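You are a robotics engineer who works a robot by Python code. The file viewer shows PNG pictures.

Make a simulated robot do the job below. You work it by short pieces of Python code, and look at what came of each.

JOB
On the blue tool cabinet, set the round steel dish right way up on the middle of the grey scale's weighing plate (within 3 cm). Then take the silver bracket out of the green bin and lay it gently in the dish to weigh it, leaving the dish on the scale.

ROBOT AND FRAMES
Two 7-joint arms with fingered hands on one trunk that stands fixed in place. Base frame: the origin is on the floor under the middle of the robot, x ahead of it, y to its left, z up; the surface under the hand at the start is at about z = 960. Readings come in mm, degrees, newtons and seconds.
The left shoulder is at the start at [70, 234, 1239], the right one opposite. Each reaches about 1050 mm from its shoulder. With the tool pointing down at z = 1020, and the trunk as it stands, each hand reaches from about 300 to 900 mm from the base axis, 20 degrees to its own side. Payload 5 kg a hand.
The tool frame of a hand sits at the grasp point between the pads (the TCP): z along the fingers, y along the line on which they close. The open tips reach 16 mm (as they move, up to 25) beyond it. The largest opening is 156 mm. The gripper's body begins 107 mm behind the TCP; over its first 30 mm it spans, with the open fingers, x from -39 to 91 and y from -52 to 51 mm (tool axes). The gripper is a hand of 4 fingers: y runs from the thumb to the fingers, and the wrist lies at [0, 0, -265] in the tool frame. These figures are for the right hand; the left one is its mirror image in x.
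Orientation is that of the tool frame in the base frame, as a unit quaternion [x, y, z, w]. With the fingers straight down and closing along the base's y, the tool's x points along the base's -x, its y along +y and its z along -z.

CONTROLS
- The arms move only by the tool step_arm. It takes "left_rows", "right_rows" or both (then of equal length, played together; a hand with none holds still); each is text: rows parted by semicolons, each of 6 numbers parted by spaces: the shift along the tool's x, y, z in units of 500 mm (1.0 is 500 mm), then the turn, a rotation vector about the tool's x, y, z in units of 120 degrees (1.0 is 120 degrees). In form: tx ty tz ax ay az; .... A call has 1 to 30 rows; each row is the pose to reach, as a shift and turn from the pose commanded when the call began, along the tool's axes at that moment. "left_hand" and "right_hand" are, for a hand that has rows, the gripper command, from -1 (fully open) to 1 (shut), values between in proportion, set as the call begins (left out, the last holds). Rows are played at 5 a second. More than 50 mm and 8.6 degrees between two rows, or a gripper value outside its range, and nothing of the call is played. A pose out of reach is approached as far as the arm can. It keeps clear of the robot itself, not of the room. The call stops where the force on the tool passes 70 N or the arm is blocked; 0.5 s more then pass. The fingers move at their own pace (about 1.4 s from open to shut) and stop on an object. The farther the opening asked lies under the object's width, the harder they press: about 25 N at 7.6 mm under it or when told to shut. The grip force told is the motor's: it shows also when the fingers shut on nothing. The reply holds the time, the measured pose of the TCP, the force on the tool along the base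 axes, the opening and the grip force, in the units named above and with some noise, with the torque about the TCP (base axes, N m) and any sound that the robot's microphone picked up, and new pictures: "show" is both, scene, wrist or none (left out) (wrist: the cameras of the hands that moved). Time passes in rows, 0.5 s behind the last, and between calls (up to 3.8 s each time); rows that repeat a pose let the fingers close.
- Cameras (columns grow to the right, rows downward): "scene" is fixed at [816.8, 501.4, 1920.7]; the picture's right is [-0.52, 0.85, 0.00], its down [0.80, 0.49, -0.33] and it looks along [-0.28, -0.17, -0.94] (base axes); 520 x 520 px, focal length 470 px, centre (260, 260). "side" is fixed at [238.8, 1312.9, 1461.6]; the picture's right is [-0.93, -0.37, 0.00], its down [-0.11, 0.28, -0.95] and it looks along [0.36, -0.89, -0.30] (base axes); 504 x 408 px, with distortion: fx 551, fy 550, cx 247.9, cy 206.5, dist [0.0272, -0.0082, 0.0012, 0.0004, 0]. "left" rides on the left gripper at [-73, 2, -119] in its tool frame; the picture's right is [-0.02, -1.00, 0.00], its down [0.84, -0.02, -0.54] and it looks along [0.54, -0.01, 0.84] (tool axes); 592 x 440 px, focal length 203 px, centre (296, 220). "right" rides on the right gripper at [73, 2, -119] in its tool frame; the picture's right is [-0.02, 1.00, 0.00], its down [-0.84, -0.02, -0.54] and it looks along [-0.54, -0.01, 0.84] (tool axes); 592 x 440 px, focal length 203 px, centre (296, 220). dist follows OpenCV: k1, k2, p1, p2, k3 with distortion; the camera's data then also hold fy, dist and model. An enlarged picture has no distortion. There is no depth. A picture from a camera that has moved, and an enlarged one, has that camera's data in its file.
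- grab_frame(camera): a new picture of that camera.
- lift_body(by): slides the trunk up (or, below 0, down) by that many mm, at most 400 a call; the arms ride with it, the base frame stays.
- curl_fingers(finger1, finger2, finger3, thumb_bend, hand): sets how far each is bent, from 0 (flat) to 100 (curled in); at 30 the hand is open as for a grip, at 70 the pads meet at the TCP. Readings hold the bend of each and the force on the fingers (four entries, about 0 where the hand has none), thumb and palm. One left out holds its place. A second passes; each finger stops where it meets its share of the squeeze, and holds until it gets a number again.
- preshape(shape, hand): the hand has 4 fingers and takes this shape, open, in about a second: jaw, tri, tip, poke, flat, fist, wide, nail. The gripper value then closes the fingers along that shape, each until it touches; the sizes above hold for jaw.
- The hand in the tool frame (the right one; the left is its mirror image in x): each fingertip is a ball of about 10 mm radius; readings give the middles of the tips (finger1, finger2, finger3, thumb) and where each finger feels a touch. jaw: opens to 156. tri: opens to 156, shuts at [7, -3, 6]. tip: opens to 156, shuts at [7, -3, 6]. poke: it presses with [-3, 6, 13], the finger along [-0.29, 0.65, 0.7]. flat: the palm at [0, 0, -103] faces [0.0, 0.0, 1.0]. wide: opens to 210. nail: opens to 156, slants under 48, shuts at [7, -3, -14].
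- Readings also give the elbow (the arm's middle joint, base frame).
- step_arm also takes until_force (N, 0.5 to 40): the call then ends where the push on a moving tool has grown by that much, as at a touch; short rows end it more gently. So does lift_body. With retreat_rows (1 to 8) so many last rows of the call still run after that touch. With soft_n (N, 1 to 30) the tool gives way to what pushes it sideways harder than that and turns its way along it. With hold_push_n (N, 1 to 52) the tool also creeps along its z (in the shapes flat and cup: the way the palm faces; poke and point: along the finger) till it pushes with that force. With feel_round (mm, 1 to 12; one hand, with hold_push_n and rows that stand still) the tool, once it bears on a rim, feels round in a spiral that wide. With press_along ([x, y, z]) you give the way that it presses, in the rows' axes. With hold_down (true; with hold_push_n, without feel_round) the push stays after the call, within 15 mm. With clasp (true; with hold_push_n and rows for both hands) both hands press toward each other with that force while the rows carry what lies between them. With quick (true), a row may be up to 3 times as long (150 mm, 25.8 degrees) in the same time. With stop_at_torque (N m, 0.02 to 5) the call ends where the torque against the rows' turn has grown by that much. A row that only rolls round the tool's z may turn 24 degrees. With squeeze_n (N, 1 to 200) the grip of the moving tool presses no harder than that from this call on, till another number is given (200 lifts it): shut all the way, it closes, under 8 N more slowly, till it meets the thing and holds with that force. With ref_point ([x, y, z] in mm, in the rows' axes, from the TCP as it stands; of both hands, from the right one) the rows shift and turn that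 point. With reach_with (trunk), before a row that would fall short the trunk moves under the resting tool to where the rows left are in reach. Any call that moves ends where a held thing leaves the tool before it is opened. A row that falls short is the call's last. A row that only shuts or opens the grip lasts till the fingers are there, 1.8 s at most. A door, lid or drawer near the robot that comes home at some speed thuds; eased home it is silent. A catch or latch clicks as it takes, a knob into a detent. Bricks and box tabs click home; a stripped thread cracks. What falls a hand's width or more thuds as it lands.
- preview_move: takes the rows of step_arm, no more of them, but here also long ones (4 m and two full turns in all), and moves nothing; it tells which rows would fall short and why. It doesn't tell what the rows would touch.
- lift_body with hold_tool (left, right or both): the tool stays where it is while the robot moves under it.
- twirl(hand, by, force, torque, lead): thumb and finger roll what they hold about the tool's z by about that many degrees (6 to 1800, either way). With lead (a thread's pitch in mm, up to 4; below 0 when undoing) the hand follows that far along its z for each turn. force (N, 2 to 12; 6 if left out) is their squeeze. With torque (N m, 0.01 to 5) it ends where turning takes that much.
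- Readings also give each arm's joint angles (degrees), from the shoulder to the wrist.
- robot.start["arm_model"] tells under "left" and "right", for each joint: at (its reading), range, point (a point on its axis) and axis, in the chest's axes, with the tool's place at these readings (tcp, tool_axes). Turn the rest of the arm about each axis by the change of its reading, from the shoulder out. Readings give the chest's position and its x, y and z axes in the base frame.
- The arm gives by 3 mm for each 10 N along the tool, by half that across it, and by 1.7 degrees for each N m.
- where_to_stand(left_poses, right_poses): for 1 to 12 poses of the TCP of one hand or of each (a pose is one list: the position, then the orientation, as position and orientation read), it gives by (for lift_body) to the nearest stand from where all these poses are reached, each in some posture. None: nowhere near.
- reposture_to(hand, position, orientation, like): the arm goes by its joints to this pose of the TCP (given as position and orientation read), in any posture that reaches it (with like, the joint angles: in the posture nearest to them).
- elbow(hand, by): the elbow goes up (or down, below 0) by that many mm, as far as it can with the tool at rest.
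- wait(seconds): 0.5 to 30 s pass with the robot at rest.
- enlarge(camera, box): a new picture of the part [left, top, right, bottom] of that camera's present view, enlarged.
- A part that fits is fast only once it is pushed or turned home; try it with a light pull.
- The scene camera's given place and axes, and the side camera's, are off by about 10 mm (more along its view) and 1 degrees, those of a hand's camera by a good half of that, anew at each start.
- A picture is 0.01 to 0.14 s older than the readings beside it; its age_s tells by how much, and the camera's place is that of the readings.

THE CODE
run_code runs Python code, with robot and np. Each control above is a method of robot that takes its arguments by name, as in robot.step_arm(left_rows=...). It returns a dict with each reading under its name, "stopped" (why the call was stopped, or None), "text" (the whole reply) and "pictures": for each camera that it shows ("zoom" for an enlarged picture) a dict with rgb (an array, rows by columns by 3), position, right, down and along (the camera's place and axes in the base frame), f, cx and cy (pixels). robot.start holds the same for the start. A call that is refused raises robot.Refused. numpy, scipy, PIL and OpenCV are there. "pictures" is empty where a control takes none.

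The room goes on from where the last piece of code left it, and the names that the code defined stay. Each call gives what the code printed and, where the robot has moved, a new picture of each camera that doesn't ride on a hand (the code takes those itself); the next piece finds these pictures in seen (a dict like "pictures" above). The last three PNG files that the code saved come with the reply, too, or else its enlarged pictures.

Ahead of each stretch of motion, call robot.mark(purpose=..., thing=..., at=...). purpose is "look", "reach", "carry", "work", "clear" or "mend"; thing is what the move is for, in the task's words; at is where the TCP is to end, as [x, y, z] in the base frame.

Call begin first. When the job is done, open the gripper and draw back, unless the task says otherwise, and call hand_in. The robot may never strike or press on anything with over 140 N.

Request:
begin()

```text
The code runs in /workdir/runs/start0.
clock: 0.0
left_position: [330.0, 420.4, 1303.4]
left_orientation: [0.001, 1.0, 0.0, 0.0]
left_contact_force: [0.2, -0.3, 0.2]
left_ft_torque: [-0.02, -0.04, 0.01]
left_finger_gap: 156.0
left_grip_force: 0.2
left_shape: jaw
left_bend: [30.0, 30.0, 30.0, 30.0]
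left_finger forces: [0.0, 0.0, 0.0, 0.0, 0.0, 0.0]
left_fingertips: [[-22.1, 87.4, 6.1], [21.8, 87.3, 6.4], [22.6, -87.9, 5.8], [-21.8, -88.6, 5.9]]
left_joint angles: [47.2, 118.1, -13.3, 110.7, -56.2, 115.2, -76.5]
left_elbow: [-24.8, 545.4, 1372.0]
right_position: [533.3, -22.5, 1259.1]
right_orientation: [0.0, 1.0, 0.0, 0.0]
right_contact_force: [1.0, 0.0, 0.4]
right_ft_torque: [0.01, -0.03, -0.02]
right_finger_gap: 155.9
right_grip_force: 0.1
right_shape: jaw
right_bend: [30.0, 30.0, 30.0, 30.0]
right_finger forces: [0.0, 0.0, 0.0, 0.0, 0.1, 0.0]
right_fingertips: [[21.6, 86.7, 5.9], [-21.4, 86.8, 6.1], [-21.8, -87.1, 5.8], [21.9, -86.6, 6.5]]
right_joint angles: [104.7, 29.5, -67.4, 103.1, 111.1, -115.2, -9.1]
right_elbow: [375.2, -378.0, 1332.7]
trunk travel left (down, up): [-625.0, 315.0]
chest position: [0.5, 0.5, 1239.2]
chest axes: [[1.0, 0.0, -0.0001], [0.0, 1.0, -0.0001], [0.0001, 0.0001, 1.0]]
at 0 s; pictures: scene, side
```

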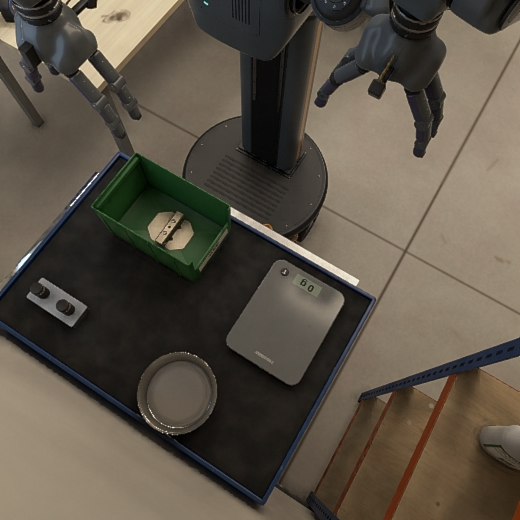

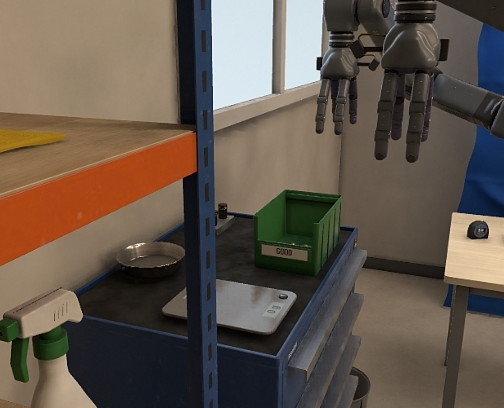

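```python
from PIL import Image
import json
print(robot.start.keys())
for k,v in robot.start['pictures'].items():
    print(k,{a:b for a,b in v.items() if a!='rgb'})
print(robot.start['arm_model'])
z=robot.enlarge(camera='scene',box=[120,335,235,450]); Z_dish=z['pictures']['zoom']
Image.fromarray(Z_dish['rgb']).save('a.png')
z=robot.enlarge(camera='scene',box=[85,140,245,300]); Z_bin=z['pictures']['zoom']
Image.fromarray(Z_bin['rgb']).save('b.png')
z=robot.enlarge(camera='scene',box=[210,245,360,395]); Z_scale=z['pictures']['zoom']
Image.fromarray(Z_scale['rgb']).save('c.png')
for Z in (Z_dish,Z_bin,Z_scale): print(Z['rgb'].shape,{a:b for a,b in Z.items() if a!='rgb'})
```

```text
dict_keys(['stopped', 'text', 'clock', 'left_position', 'left_orientation', 'left_contact_force', 'left_ft_torque', 'left_finger_gap', 'left_grip_force', 'left_shape', 'left_bend', 'left_finger forces', 'left_fingertips', 'left_joint angles', 'left_elbow', 'right_position', 'right_orientation', 'right_contact_force', 'right_ft_torque', 'right_finger_gap', 'right_grip_force', 'right_shape', 'right_bend', 'right_finger forces', 'right_fingertips', 'right_joint angles', 'right_elbow', 'trunk travel left (down, up)', 'chest position', 'chest axes', 'pictures', 'arm_model'])
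scene {'position': array([ 816.8,  501.4, 1920.7]), 'right': array([-0.524 ,  0.8517,  0.    ]), 'down': array([ 0.803 ,  0.4941, -0.3333]), 'along': array([-0.2839, -0.1747, -0.9428]), 'f': 469.8, 'cx': 260.0, 'cy': 260.0, 'age_s': 0.115}
right {'position': array([ 460.3,  -20.3, 1378.6]), 'right': array([0.0224, 0.9997, 0.0015]), 'down': array([ 0.8385, -0.0197,  0.5446]), 'along': array([ 0.5445, -0.0109, -0.8387]), 'f': 203.2, 'cx': 296.0, 'cy': 220.0, 'age_s': 0.033}
left {'position': array([ 402.6,  422.5, 1421.7]), 'right': array([ 0.0234, -0.9997,  0.001 ]), 'down': array([-0.8388, -0.0191,  0.5442]), 'along': array([-0.544 , -0.0136, -0.8389]), 'f': 203.2, 'cx': 296.0, 'cy': 220.0, 'age_s': 0.034}
side {'position': array([ 238.8, 1312.9, 1461.6]), 'right': array([-0.9281, -0.3724,  0.    ]), 'down': array([-0.1107,  0.2758, -0.9548]), 'along': array([ 0.3556, -0.8862, -0.2971]), 'f': 551.0, 'cx': 247.9, 'cy': 206.5, 'fy': 550.0, 'dist': array([ 0.0272, -0.0082,  0.0012,  0.0004,  0.    ]), 'model': 'radial', 'age_s': 0.101}
{'left': {'at': [47.17, 118.1, -13.29, 110.72, -56.2, 115.16, -76.52], 'range': [[-66.0, 170.0], [-23.0, 147.0], [-147.0, 147.0], [2.0, 144.0], [-164.0, 164.0], [-115.0, 115.0], [-172.0, 172.0]], 'point': [[69.9, 156.8, 0.1], [69.9, 233.4, 0.1], [33.4, 326.4, 33.9], [-24.9, 546.9, 131.6], [92.9, 546.7, 205.6], [330.0, 420.1, 327.9], [330.0, 420.1, 272.9]], 'axis': [[0.0, -1.0, -0.0001], [0.6798, -0.0001, 0.7334], [0.3454, -0.8821, -0.3203], [0.4734, 0.4585, -0.7521], [-0.8801, 0.211, -0.4253], [0.2331, 0.9724, 0.0], [-0.0002, 0.0001, 1.0]], 'slides': [False, False, False, False, False, False, False], 'tcp': [330.1, 420.1, 63.2], 'tool_axes': [[-1.0, -0.0001, -0.0002], [-0.0001, 1.0, -0.0001], [0.0002, -0.0001, -1.0]]}, 'right': {'at': [104.75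, 29.51, -67.36, 103.07, 111.12, -115.17, -9.1], 'range': [[-66.0, 170.0], [-23.0, 147.0], [-147.0, 147.0], [2.0, 144.0], [-164.0, 164.0], [-115.0, 115.0], [-172.0, 172.0]], 'point': [[69.9, -157.2, 0.1], [69.9, -233.8, 0.1], [158.6, -285.7, 23.4], [376.8, -380.5, 93.9], [425.5, -269.5, 162.2], [533.5, -23.3, 284.4], [533.5, -23.3, 229.4]], 'axis': [[0.0, -1.0, -0.0001], [0.2547, 0.0001, -0.967], [0.8416, -0.4926, 0.2216], [-0.4184, -0.3351, 0.8442], [0.1425, 0.8937, 0.4254], [0.9875, -0.1575, 0.0002], [0.0002, 0.0001, -1.0]], 'slides': [False, False, False, False, False, False, False], 'tcp': [533.5, -23.3, 19.8], 'tool_axes': [[-1.0, -0.0007, -0.0002], [-0.0007, 1.0, 0.0001], [0.0002, 0.0001, -1.0]]}}
(520, 520, 3) {'position': array([ 816.8,  501.4, 1920.7]), 'right': array([-0.524 ,  0.8517,  0.    ]), 'down': array([ 0.803 ,  0.4941, -0.3333]), 'along': array([-0.2839, -0.1747, -0.9428]), 'f': 2124.1, 'cx': 633.0, 'cy': -339.1, 'age_s': 0.115}
(520, 520, 3) {'position': array([ 816.8,  501.4, 1920.7]), 'right': array([-0.524 ,  0.8517,  0.    ]), 'down': array([ 0.803 ,  0.4941, -0.3333]), 'along': array([-0.2839, -0.1747, -0.9428]), 'f': 1526.7, 'cx': 568.8, 'cy': 390.0, 'age_s': 0.115}
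(520, 520, 3) {'position': array([ 816.8,  501.4, 1920.7]), 'right': array([-0.524 ,  0.8517,  0.    ]), 'down': array([ 0.803 ,  0.4941, -0.3333]), 'along': array([-0.2839, -0.1747, -0.9428]), 'f': 1628.5, 'cx': 173.3, 'cy': 52.0, 'age_s': 0.115}
at 0 s; pictures: a.png, b.png, c.png
```

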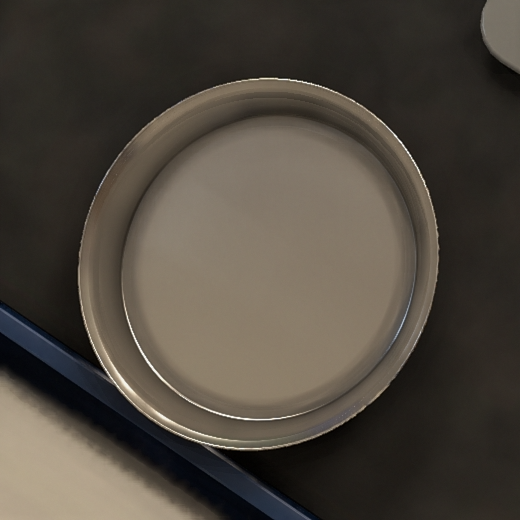

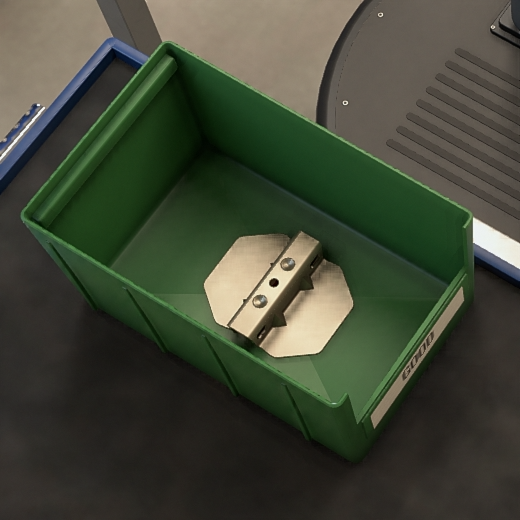

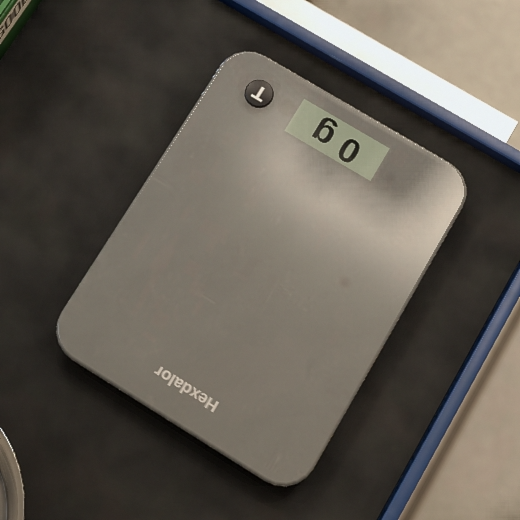

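```python
z=robot.enlarge(camera='scene',box=[135,195,210,270]); Z_br=z['pictures']['zoom']
Image.fromarray(Z_br['rgb']).resize((1040,1040),Image.LANCZOS).save('a.png')
r=robot.grab_frame(camera='right'); R0=r['pictures']['right']
Image.fromarray(R0['rgb']).resize((1184,880),Image.LANCZOS).save('b.png')
r=robot.grab_frame(camera='left'); L0=r['pictures']['left']
Image.fromarray(L0['rgb']).resize((1184,880),Image.LANCZOS).save('c.png')
```

```text
at 0 s; pictures: a.png, b.png, c.png
```

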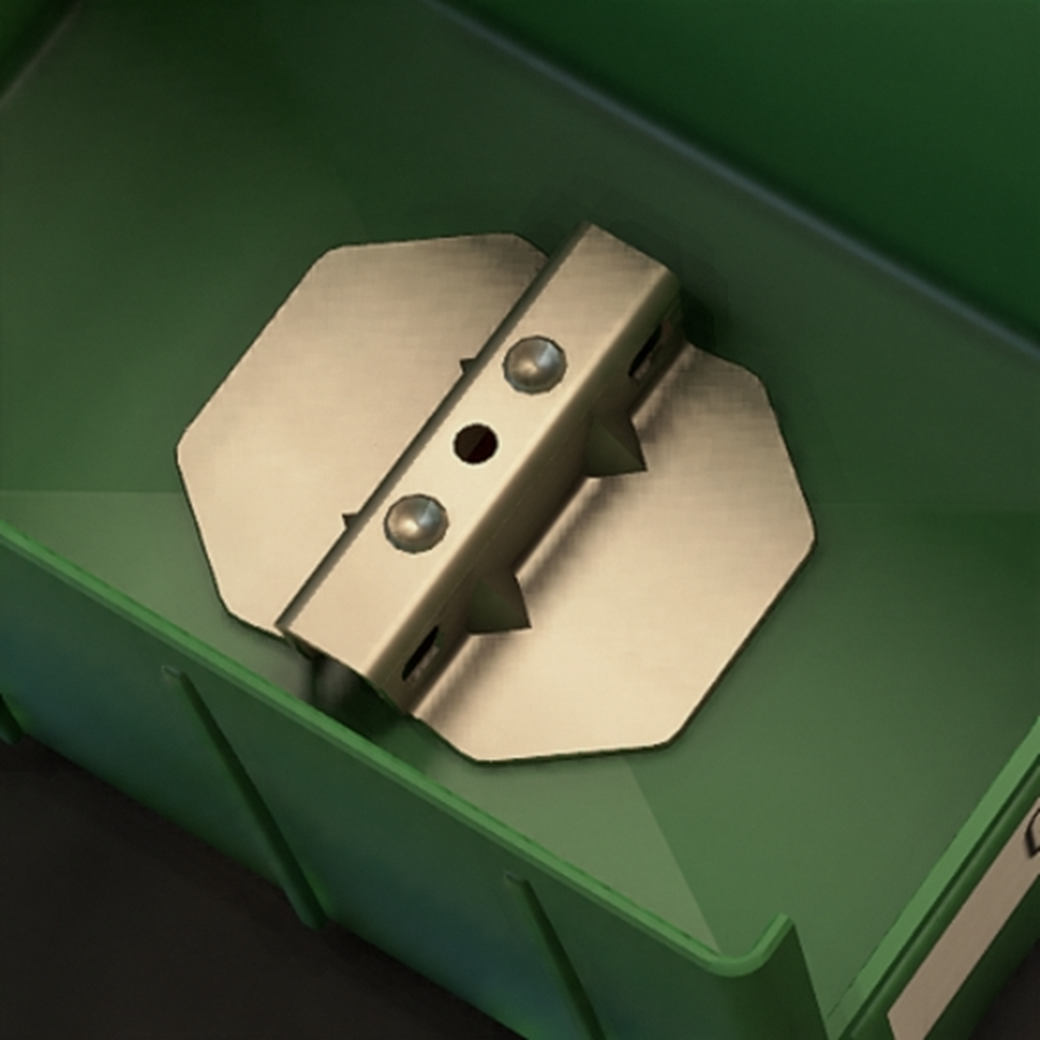

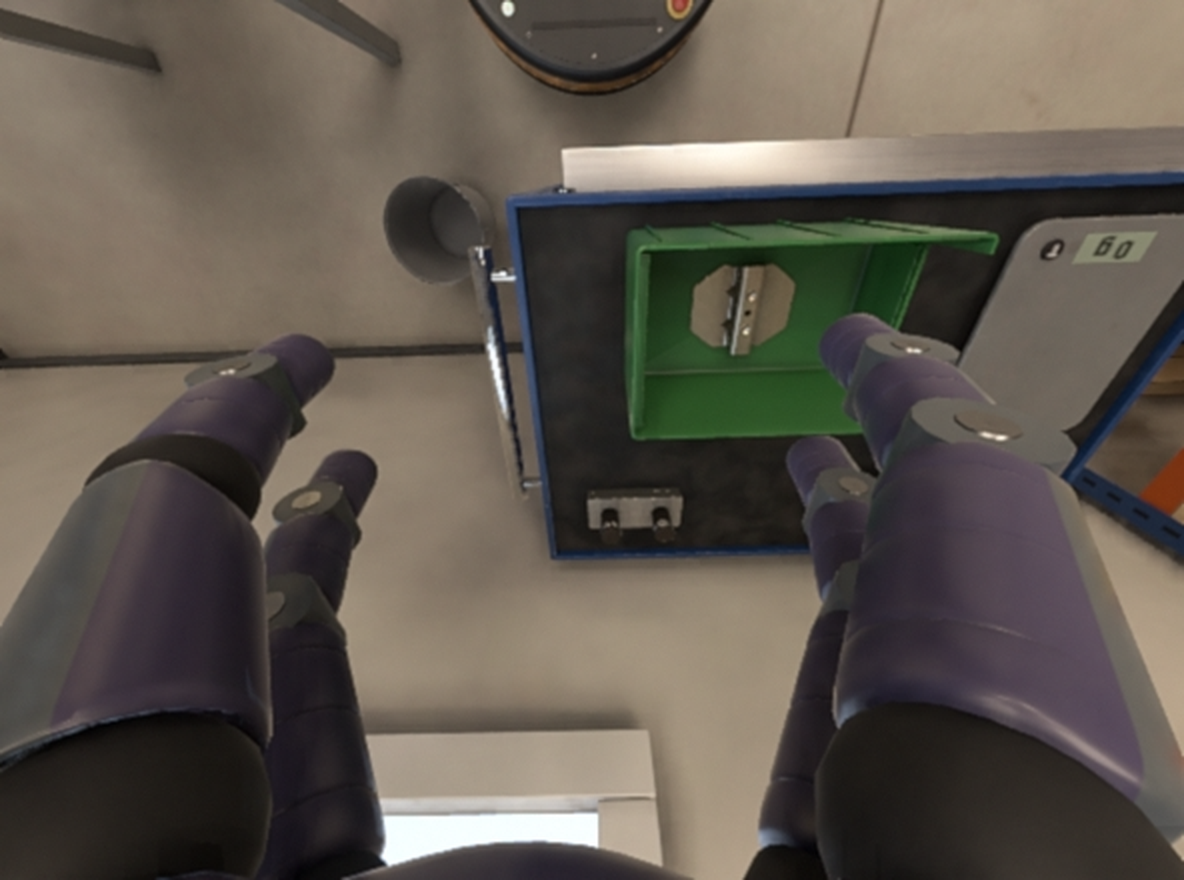

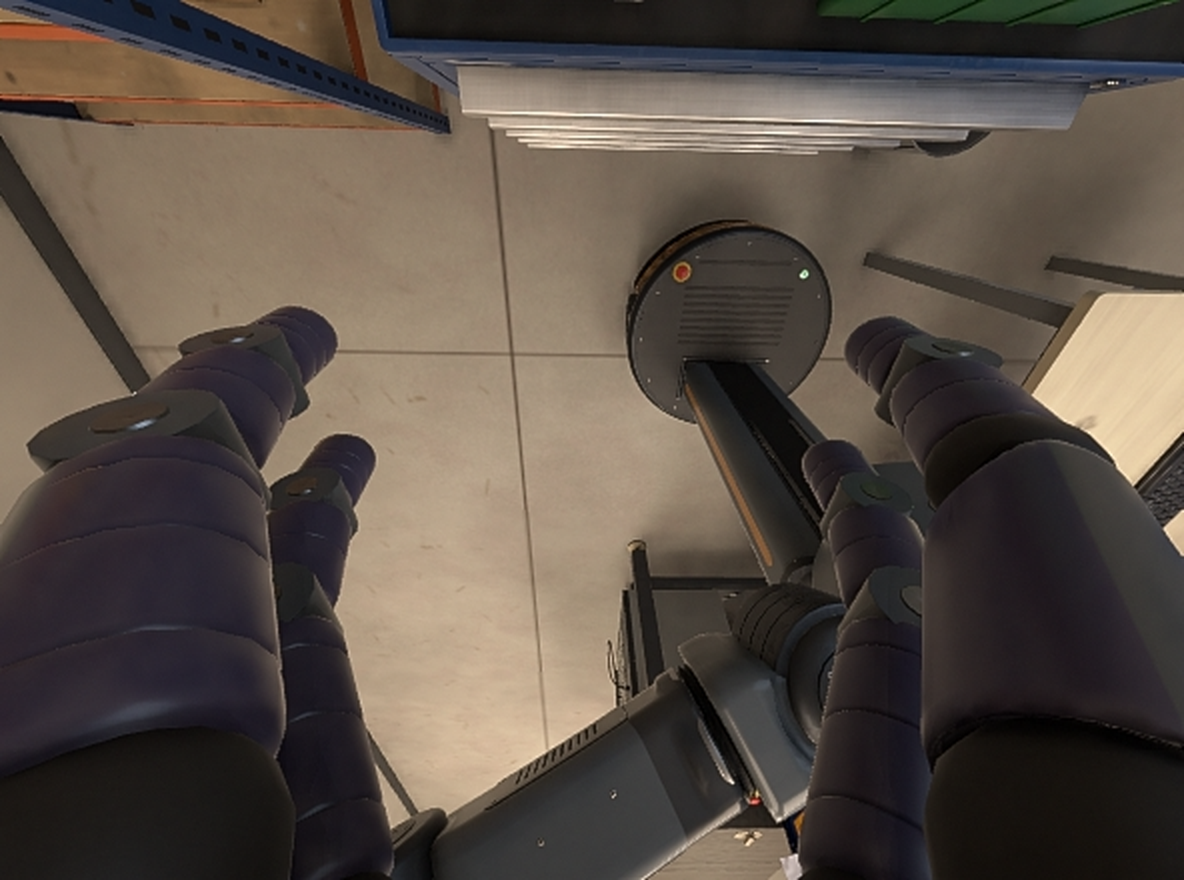

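```python
z=robot.enlarge(camera='side',box=[105,215,200,292]); S_dish=z['pictures']['zoom']
Image.fromarray(S_dish['rgb']).save('a.png')
z=robot.enlarge(camera='side',box=[150,240,310,370]); S_scale=z['pictures']['zoom']
Image.fromarray(S_scale['rgb']).save('b.png')
z=robot.enlarge(camera='side',box=[240,180,365,290]); S_bin=z['pictures']['zoom']
Image.fromarray(S_bin['rgb']).save('c.png')
for Z in (S_dish,S_scale,S_bin): print(Z['rgb'].shape,{a:b for a,b in Z.items() if a!='rgb'})
```

```text
(408, 504, 3) {'position': array([ 238.8, 1312.9, 1461.6]), 'right': array([-0.9281, -0.3724,  0.    ]), 'down': array([-0.1107,  0.2758, -0.9548]), 'along': array([ 0.3556, -0.8862, -0.2971]), 'f': 2919.0, 'cx': 756.5, 'cy': -45.0, 'age_s': 0.101}
(408, 504, 3) {'position': array([ 238.8, 1312.9, 1461.6]), 'right': array([-0.9281, -0.3724,  0.    ]), 'down': array([-0.1107,  0.2758, -0.9548]), 'along': array([ 0.3556, -0.8862, -0.2971]), 'f': 1733.5, 'cx': 308.1, 'cy': -105.4, 'age_s': 0.101}
(408, 504, 3) {'position': array([ 238.8, 1312.9, 1461.6]), 'right': array([-0.9281, -0.3724,  0.    ]), 'down': array([-0.1107,  0.2758, -0.9548]), 'along': array([ 0.3556, -0.8862, -0.2971]), 'f': 2042.4, 'cx': 49.9, 'cy': 98.4, 'age_s': 0.101}
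at 0 s; pictures: a.png, b.png, c.png
```

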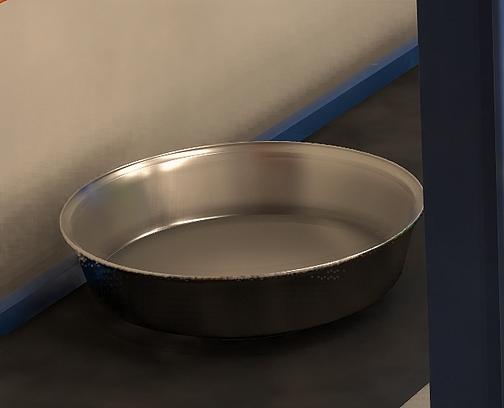

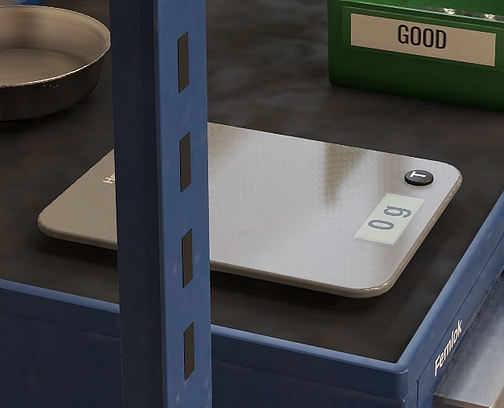

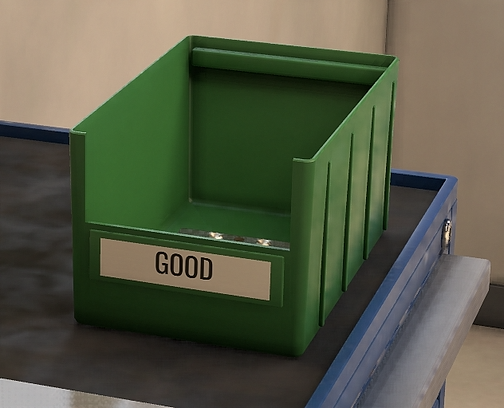

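```python
import cv2
from scipy.spatial.transform import Rotation as Rot
from scipy.optimize import least_squares
np.set_printoptions(precision=1,suppress=True)
SC=robot.start['pictures']['scene']; SD=robot.start['pictures']['side']
def ray(P,u,v):
    if 'dist' in P and P['dist'] is not None:
        K=np.array([[P['f'],0,P['cx']],[0,P.get('fy',P['f']),P['cy']],[0,0,1]])
        x,y=cv2.undistortPoints(np.array([[[u,v]]],float),K,np.array(P['dist']))[0,0]
    else:
        x=(u-P['cx'])/P['f']; y=(v-P['cy'])/P['f']
    d=np.array(P['along'])+x*np.array(P['right'])+y*np.array(P['down'])
    return np.array(P['position'],float),d/np.linalg.norm(d)
def onz(P,u,v,z):
    o,d=ray(P,u,v); return o+d*(z-o[2])/d[2]
def proj(P,p):
    q=np.array(p,float)-P['position']; z=q@P['along']
    return np.stack([P['cx']+P['f']*(q@P['right'])/z,P['cy']+P['f']*(q@P['down'])/z],-1)
def tri(*obs):
    A=np.zeros((3,3));b=np.zeros(3);rs=[ray(*o) for o in obs]
    for o,d in rs:
        M=np.eye(3)-np.outer(d,d);A+=M;b+=M@o
    p=np.linalg.solve(A,b)
    return p,np.array([np.linalg.norm(np.cross(p-o,d)) for o,d in rs])
print('T button',tri((Z_scale,259,93),(S_scale,418,177),(R0,1052/2,250/2)))
print('T button sc+side',tri((Z_scale,259,93),(S_scale,418,177)))
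print('T button sc+right',tri((Z_scale,259,93),(R0,1052/2,250/2)))
print('bin far-left(robot side, -y) top',tri((Z_bin,166,43),(S_bin,398,57),(R0,630/2,232/2)))
print('bin top (+x,-y)',tri((Z_bin,23,217),(S_bin,190,36),(R0,632/2,438/2)))
print('bin top (-x,+y)',tri((Z_bin,471,215),(S_bin,312,160),(R0,997/2,236/2)))
print('bin top (+x,+y)',tri((Z_bin,343,402),(S_bin,72,132)))
print('cab corner -x,-y',tri((Z_bin,111,39),(S_bin,456,178),(R0,508/2,199/2)))
print('cab corner -x,+y',tri((SC,376,298),(S_scale,404,372)))
print('bracket hole',tri((Z_br,475/2,443/2),(R0,747/2,313/2)))
print('bracket rivet1',tri((Z_br,534/2,364/2),(R0,751/2,298/2),(S_bin,264,243)))
print('bracket rivet2',tri((Z_br,415/2,523/2),(R0,745/2,331/2),(S_bin,215,236)))
z=robot.enlarge(camera='right',box=[330,115,415,190]); R_br=z['pictures']['zoom']
Image.fromarray(R_br['rgb']).save('a.png'); print(R_br['rgb'].shape,{a:b for a,b in R_br.items() if a!='rgb'})
z=robot.enlarge(camera='right',box=[240,80,592,300]); R_w=z['pictures']['zoom']
Image.fromarray(R_w['rgb']).save('b.png')
```

```text
T button (array([530. , 389.3, 980.9]), array([4. , 6.3, 5.2]))
T button sc+side (array([532.8, 387.3, 979.6]), array([4.4, 4.4]))
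T button sc+right (array([527.1, 386.7, 983.7]), array([2.9, 2.9]))
bin far-left(robot side, -y) top (array([ 500.8,    6.5, 1081.7]), array([ 1.5, 10.8,  9.5]))
bin top (+x,-y) (array([ 649.9,   10.8, 1085.3]), array([6.5, 6.8, 0.7]))
bin top (-x,+y) (array([ 502.9,  240.8, 1086.3]), array([3.3, 6. , 4.2]))
bin top (+x,+y) (array([ 646.8,  243.5, 1087.2]), array([7., 7.]))
cab corner -x,-y (array([478.7, -92.6, 969.5]), array([4.2, 7.1, 3.4]))
cab corner -x,+y (array([477.8, 577.2, 967.7]), array([3.5, 3.5]))
bracket hole (array([573.6, 123.8, 990.4]), array([1.5, 1.5]))
bracket rivet1 (array([561.5, 125.9, 986.8]), array([5.1, 2.4, 5.8]))
bracket rivet2 (array([593.5, 126.1, 986.8]), array([5.5, 2.8, 6.5]))
(440, 592, 3) {'position': array([ 460.3,  -20.3, 1378.6]), 'right': array([0., 1., 0.]), 'down': array([ 0.8, -0. ,  0.5]), 'along': array([ 0.5, -0. , -0.8]), 'f': 1191.8, 'cx': -152.8, 'cy': 616.0, 'age_s': 0.033}
at 0 s; pictures: a.png, b.png
```

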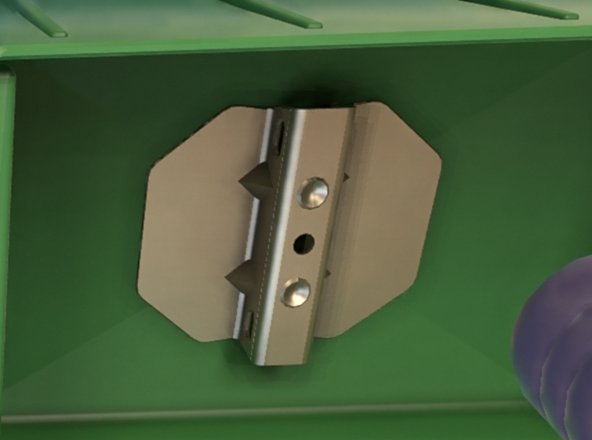

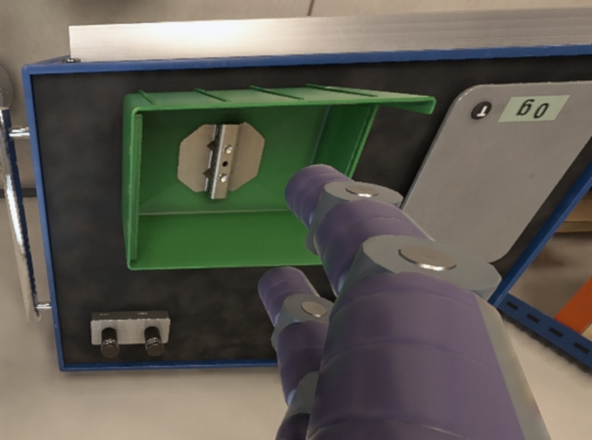

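```python
from PIL import ImageDraw
def tips(r,h):
    R=Rot.from_quat(r[h+'_orientation']).as_matrix()
    return np.array(r[h+'_position'])+np.array(r[h+'_fingertips'])@R.T
TL=tips(robot.start,'left');TR=tips(robot.start,'right')
print(TL,TR)
def show(P,pts,fn,s=2,rad=None):
    im=Image.fromarray(P['rgb']); im=im.resize((im.width*s,im.height*s),Image.LANCZOS); d=ImageDraw.Draw(im)
    for i,p in enumerate(pts):
        u,v=proj(P,p)*s
        rr=3 if rad is None else s*P['f']*rad/((np.array(p)-P['position'])@P['along'])
        d.ellipse([u-rr,v-rr,u+rr,v+rr],outline=(255,0,0))
    im.save(fn)
Z_th=robot.enlarge(camera='scene',box=[10,40,160,190])['pictures']['zoom']; show(Z_th,TR,'a.png',rad=10)
Z_tl=robot.enlarge(camera='scene',box=[305,30,455,180])['pictures']['zoom']; show(Z_tl,TL,'b.png',rad=10)
S_t=robot.enlarge(camera='side',box=[305,70,440,175])['pictures']['zoom']; show(S_t,np.r_[TL,TR],'c.png',rad=10)
print(proj(Z_th,TR)*2,proj(Z_tl,TL)*2,proj(S_t,np.r_[TL,TR])*2)
```

```text
[[ 352.3  507.8 1297.3]
 [ 308.4  507.7 1297. ]
 [ 307.2  332.5 1297.6]
 [ 351.6  331.8 1297.5]] [[ 511.7   64.2 1253.2]
 [ 554.7   64.3 1253. ]
 [ 555.1 -109.6 1253.3]
 [ 511.4 -109.1 1252.6]]
[[859.9 544.8]
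 [752.7 674.3]
 [192.8 361.3]
 [309.4 242.7]] [[815.9 859.8]
 [898.7 716. ]
 [214.9 376.1]
 [119.5 509.4]] [[573.4 638.4]
 [807.  657.5]
 [895.1 506.2]
 [696.  493.7]
 [263.4 465.3]
 [126.4 457.4]
 [252.2 380.8]
 [377.3 390. ]]
at 0 s; pictures: a.png, b.png, c.png
```

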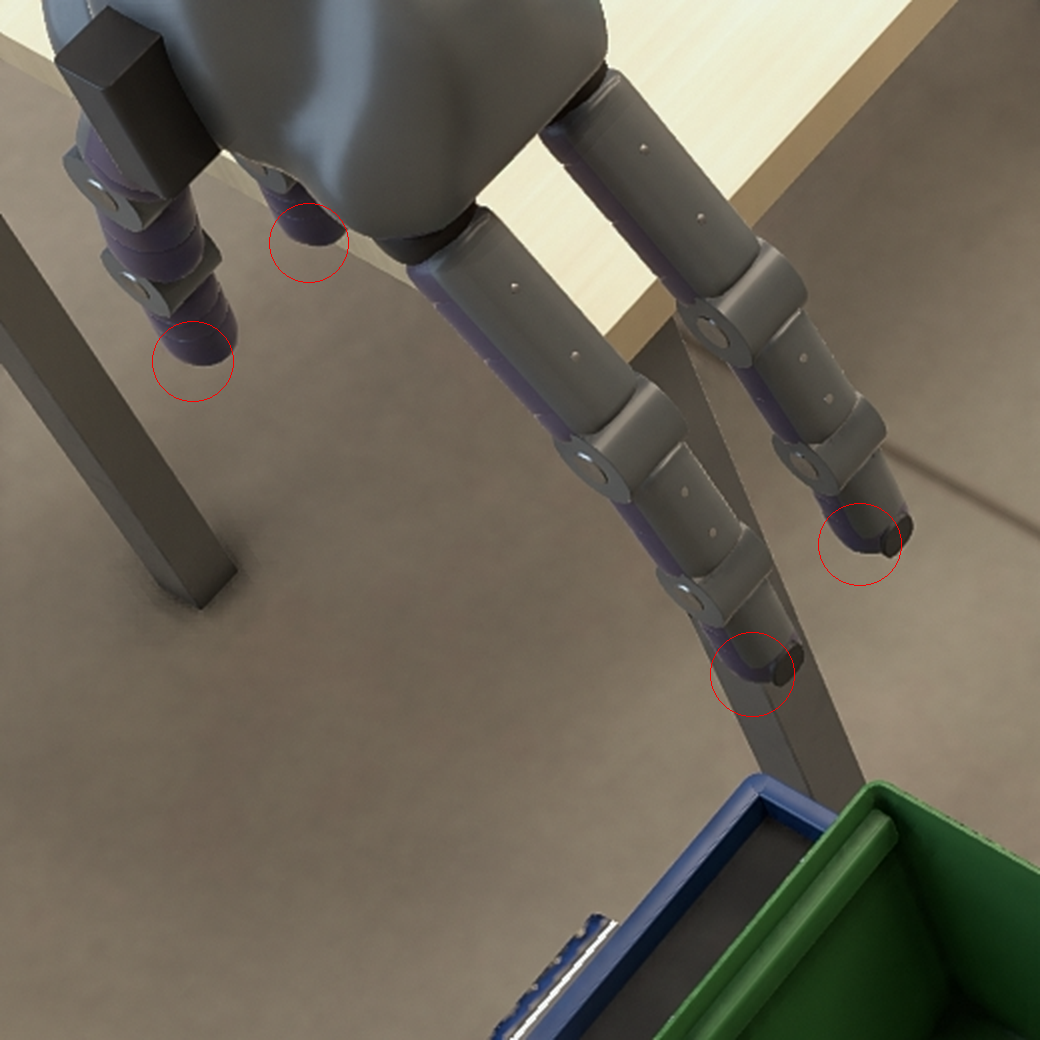

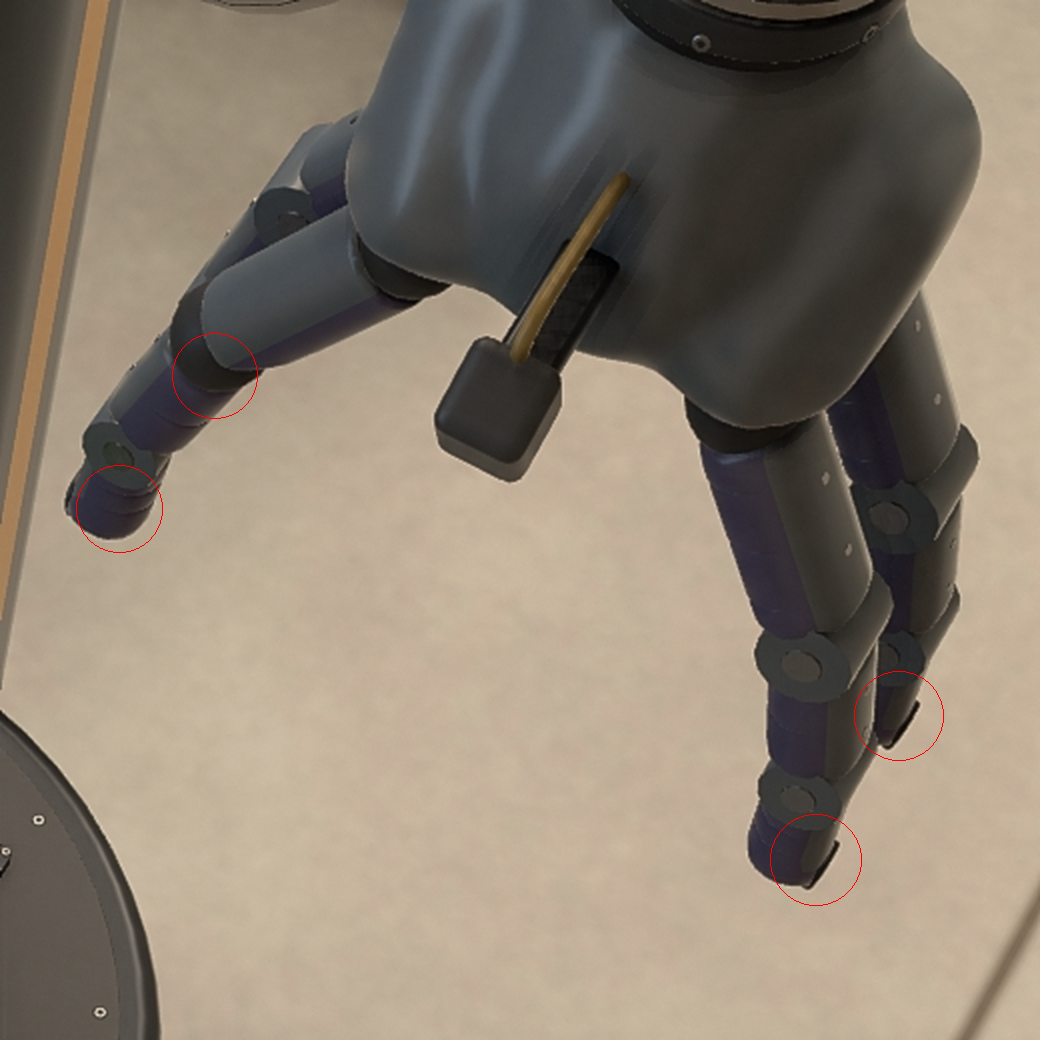

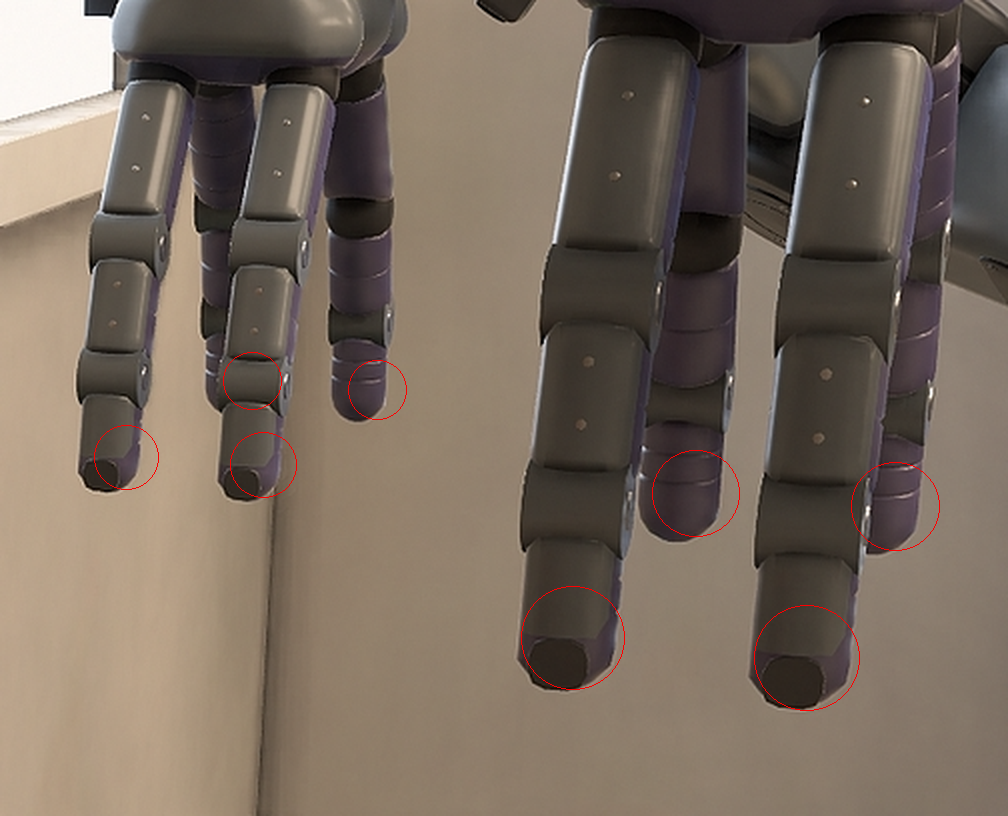

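```python
R_t1=robot.enlarge(camera='right',box=[110,150,230,270])['pictures']['zoom']; show(R_t1,TR,'a.png',rad=10)
R_t2=robot.enlarge(camera='right',box=[370,140,490,260])['pictures']['zoom']; show(R_t2,TR,'b.png',rad=10)
R_s=robot.enlarge(camera='right',box=[472,85,592,175])['pictures']['zoom']; show(R_s,[],'c.png')
print(proj(R_t1,TR)*2,proj(R_t2,TR)*2)
```

```text
[[2478.5  210.8]
 [2343.   600.3]
 [ 690.8  636.3]
 [ 543.   247.2]] [[  571.9   284. ]
 [  436.4   673.5]
 [-1215.8   709.5]
 [-1363.6   320.4]]
at 0 s; pictures: a.png, b.png, c.png
```

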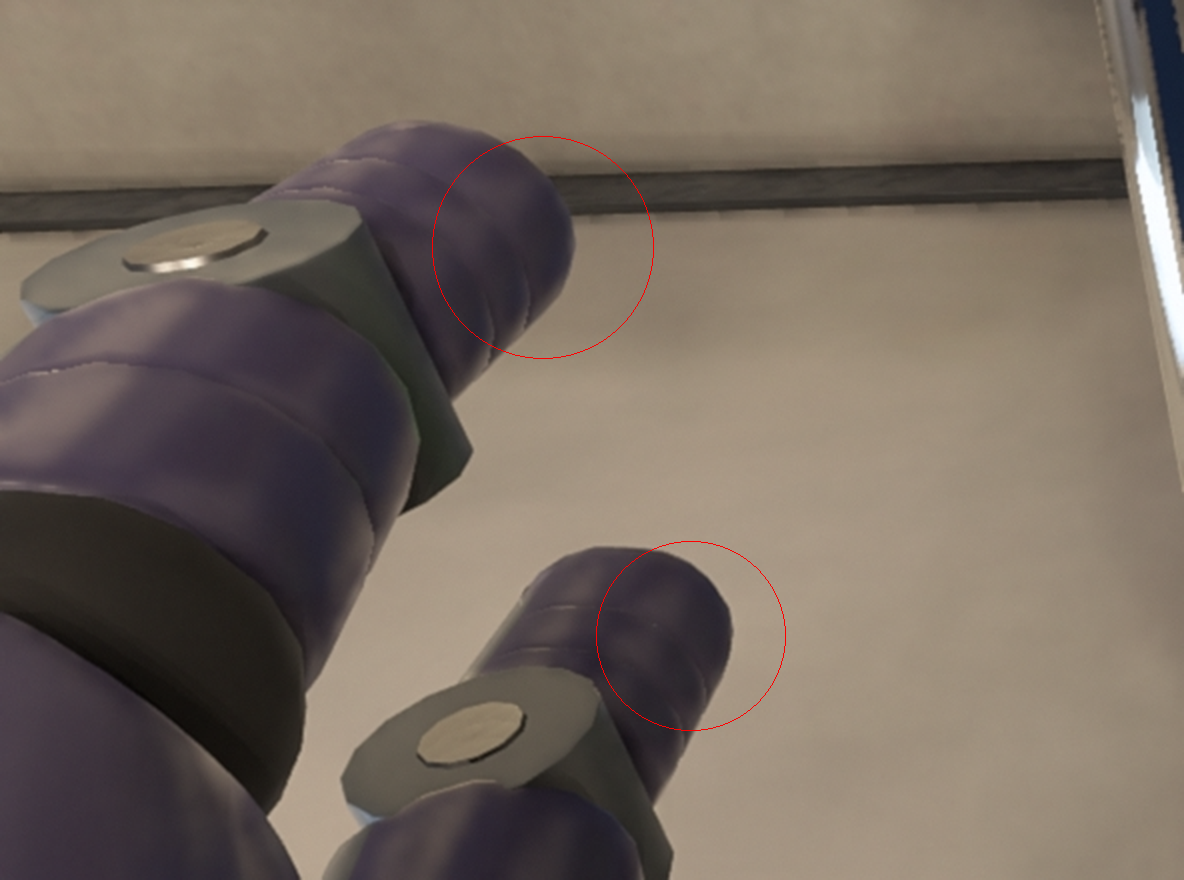

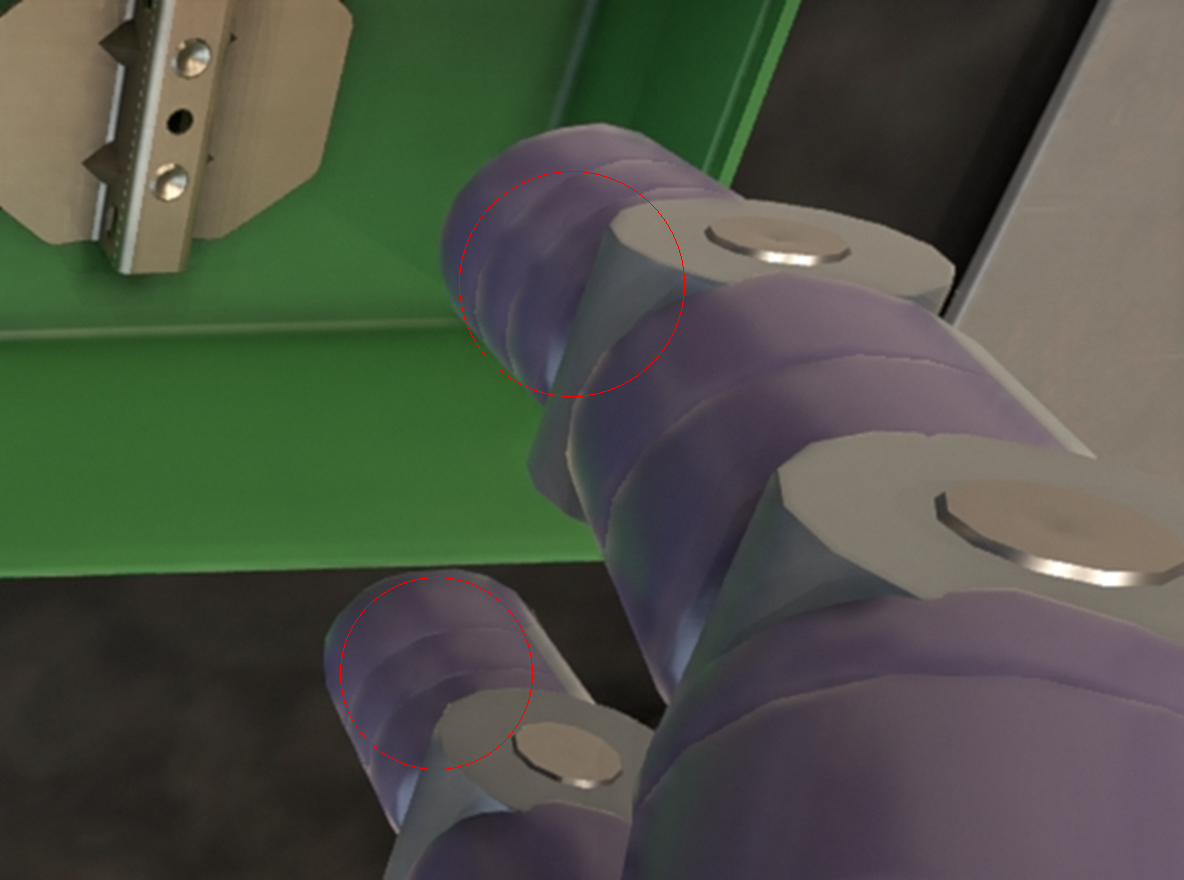

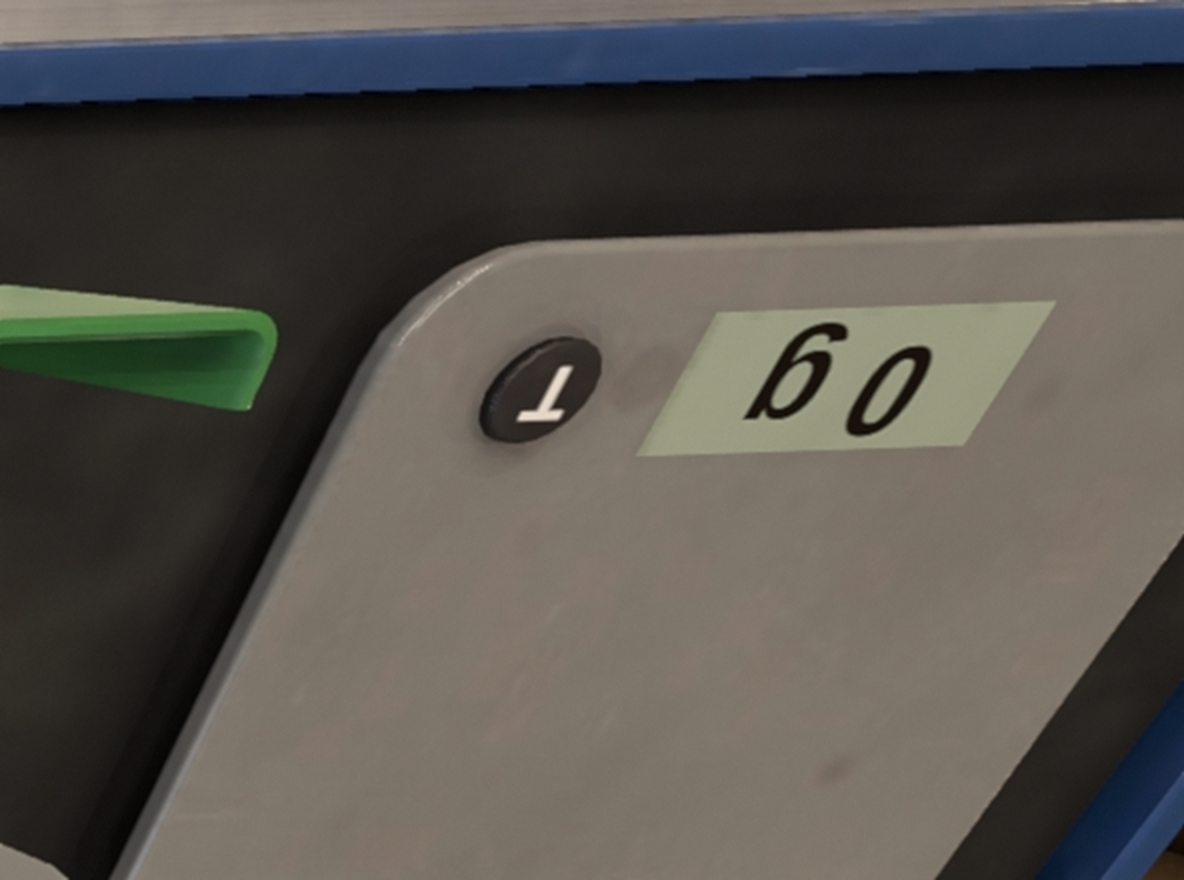

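```python
R_f=robot.enlarge(camera='right',box=[260,200,380,290])['pictures']['zoom']; show(R_f,[],'a.png')
Z_f=robot.enlarge(camera='scene',box=[0,250,110,360])['pictures']['zoom']; show(Z_f,[],'b.png')
S_f=robot.enlarge(camera='side',box=[200,180,300,260])['pictures']['zoom']; show(S_f,[],'c.png')
```

```text
at 0 s; pictures: a.png, b.png, c.png
```

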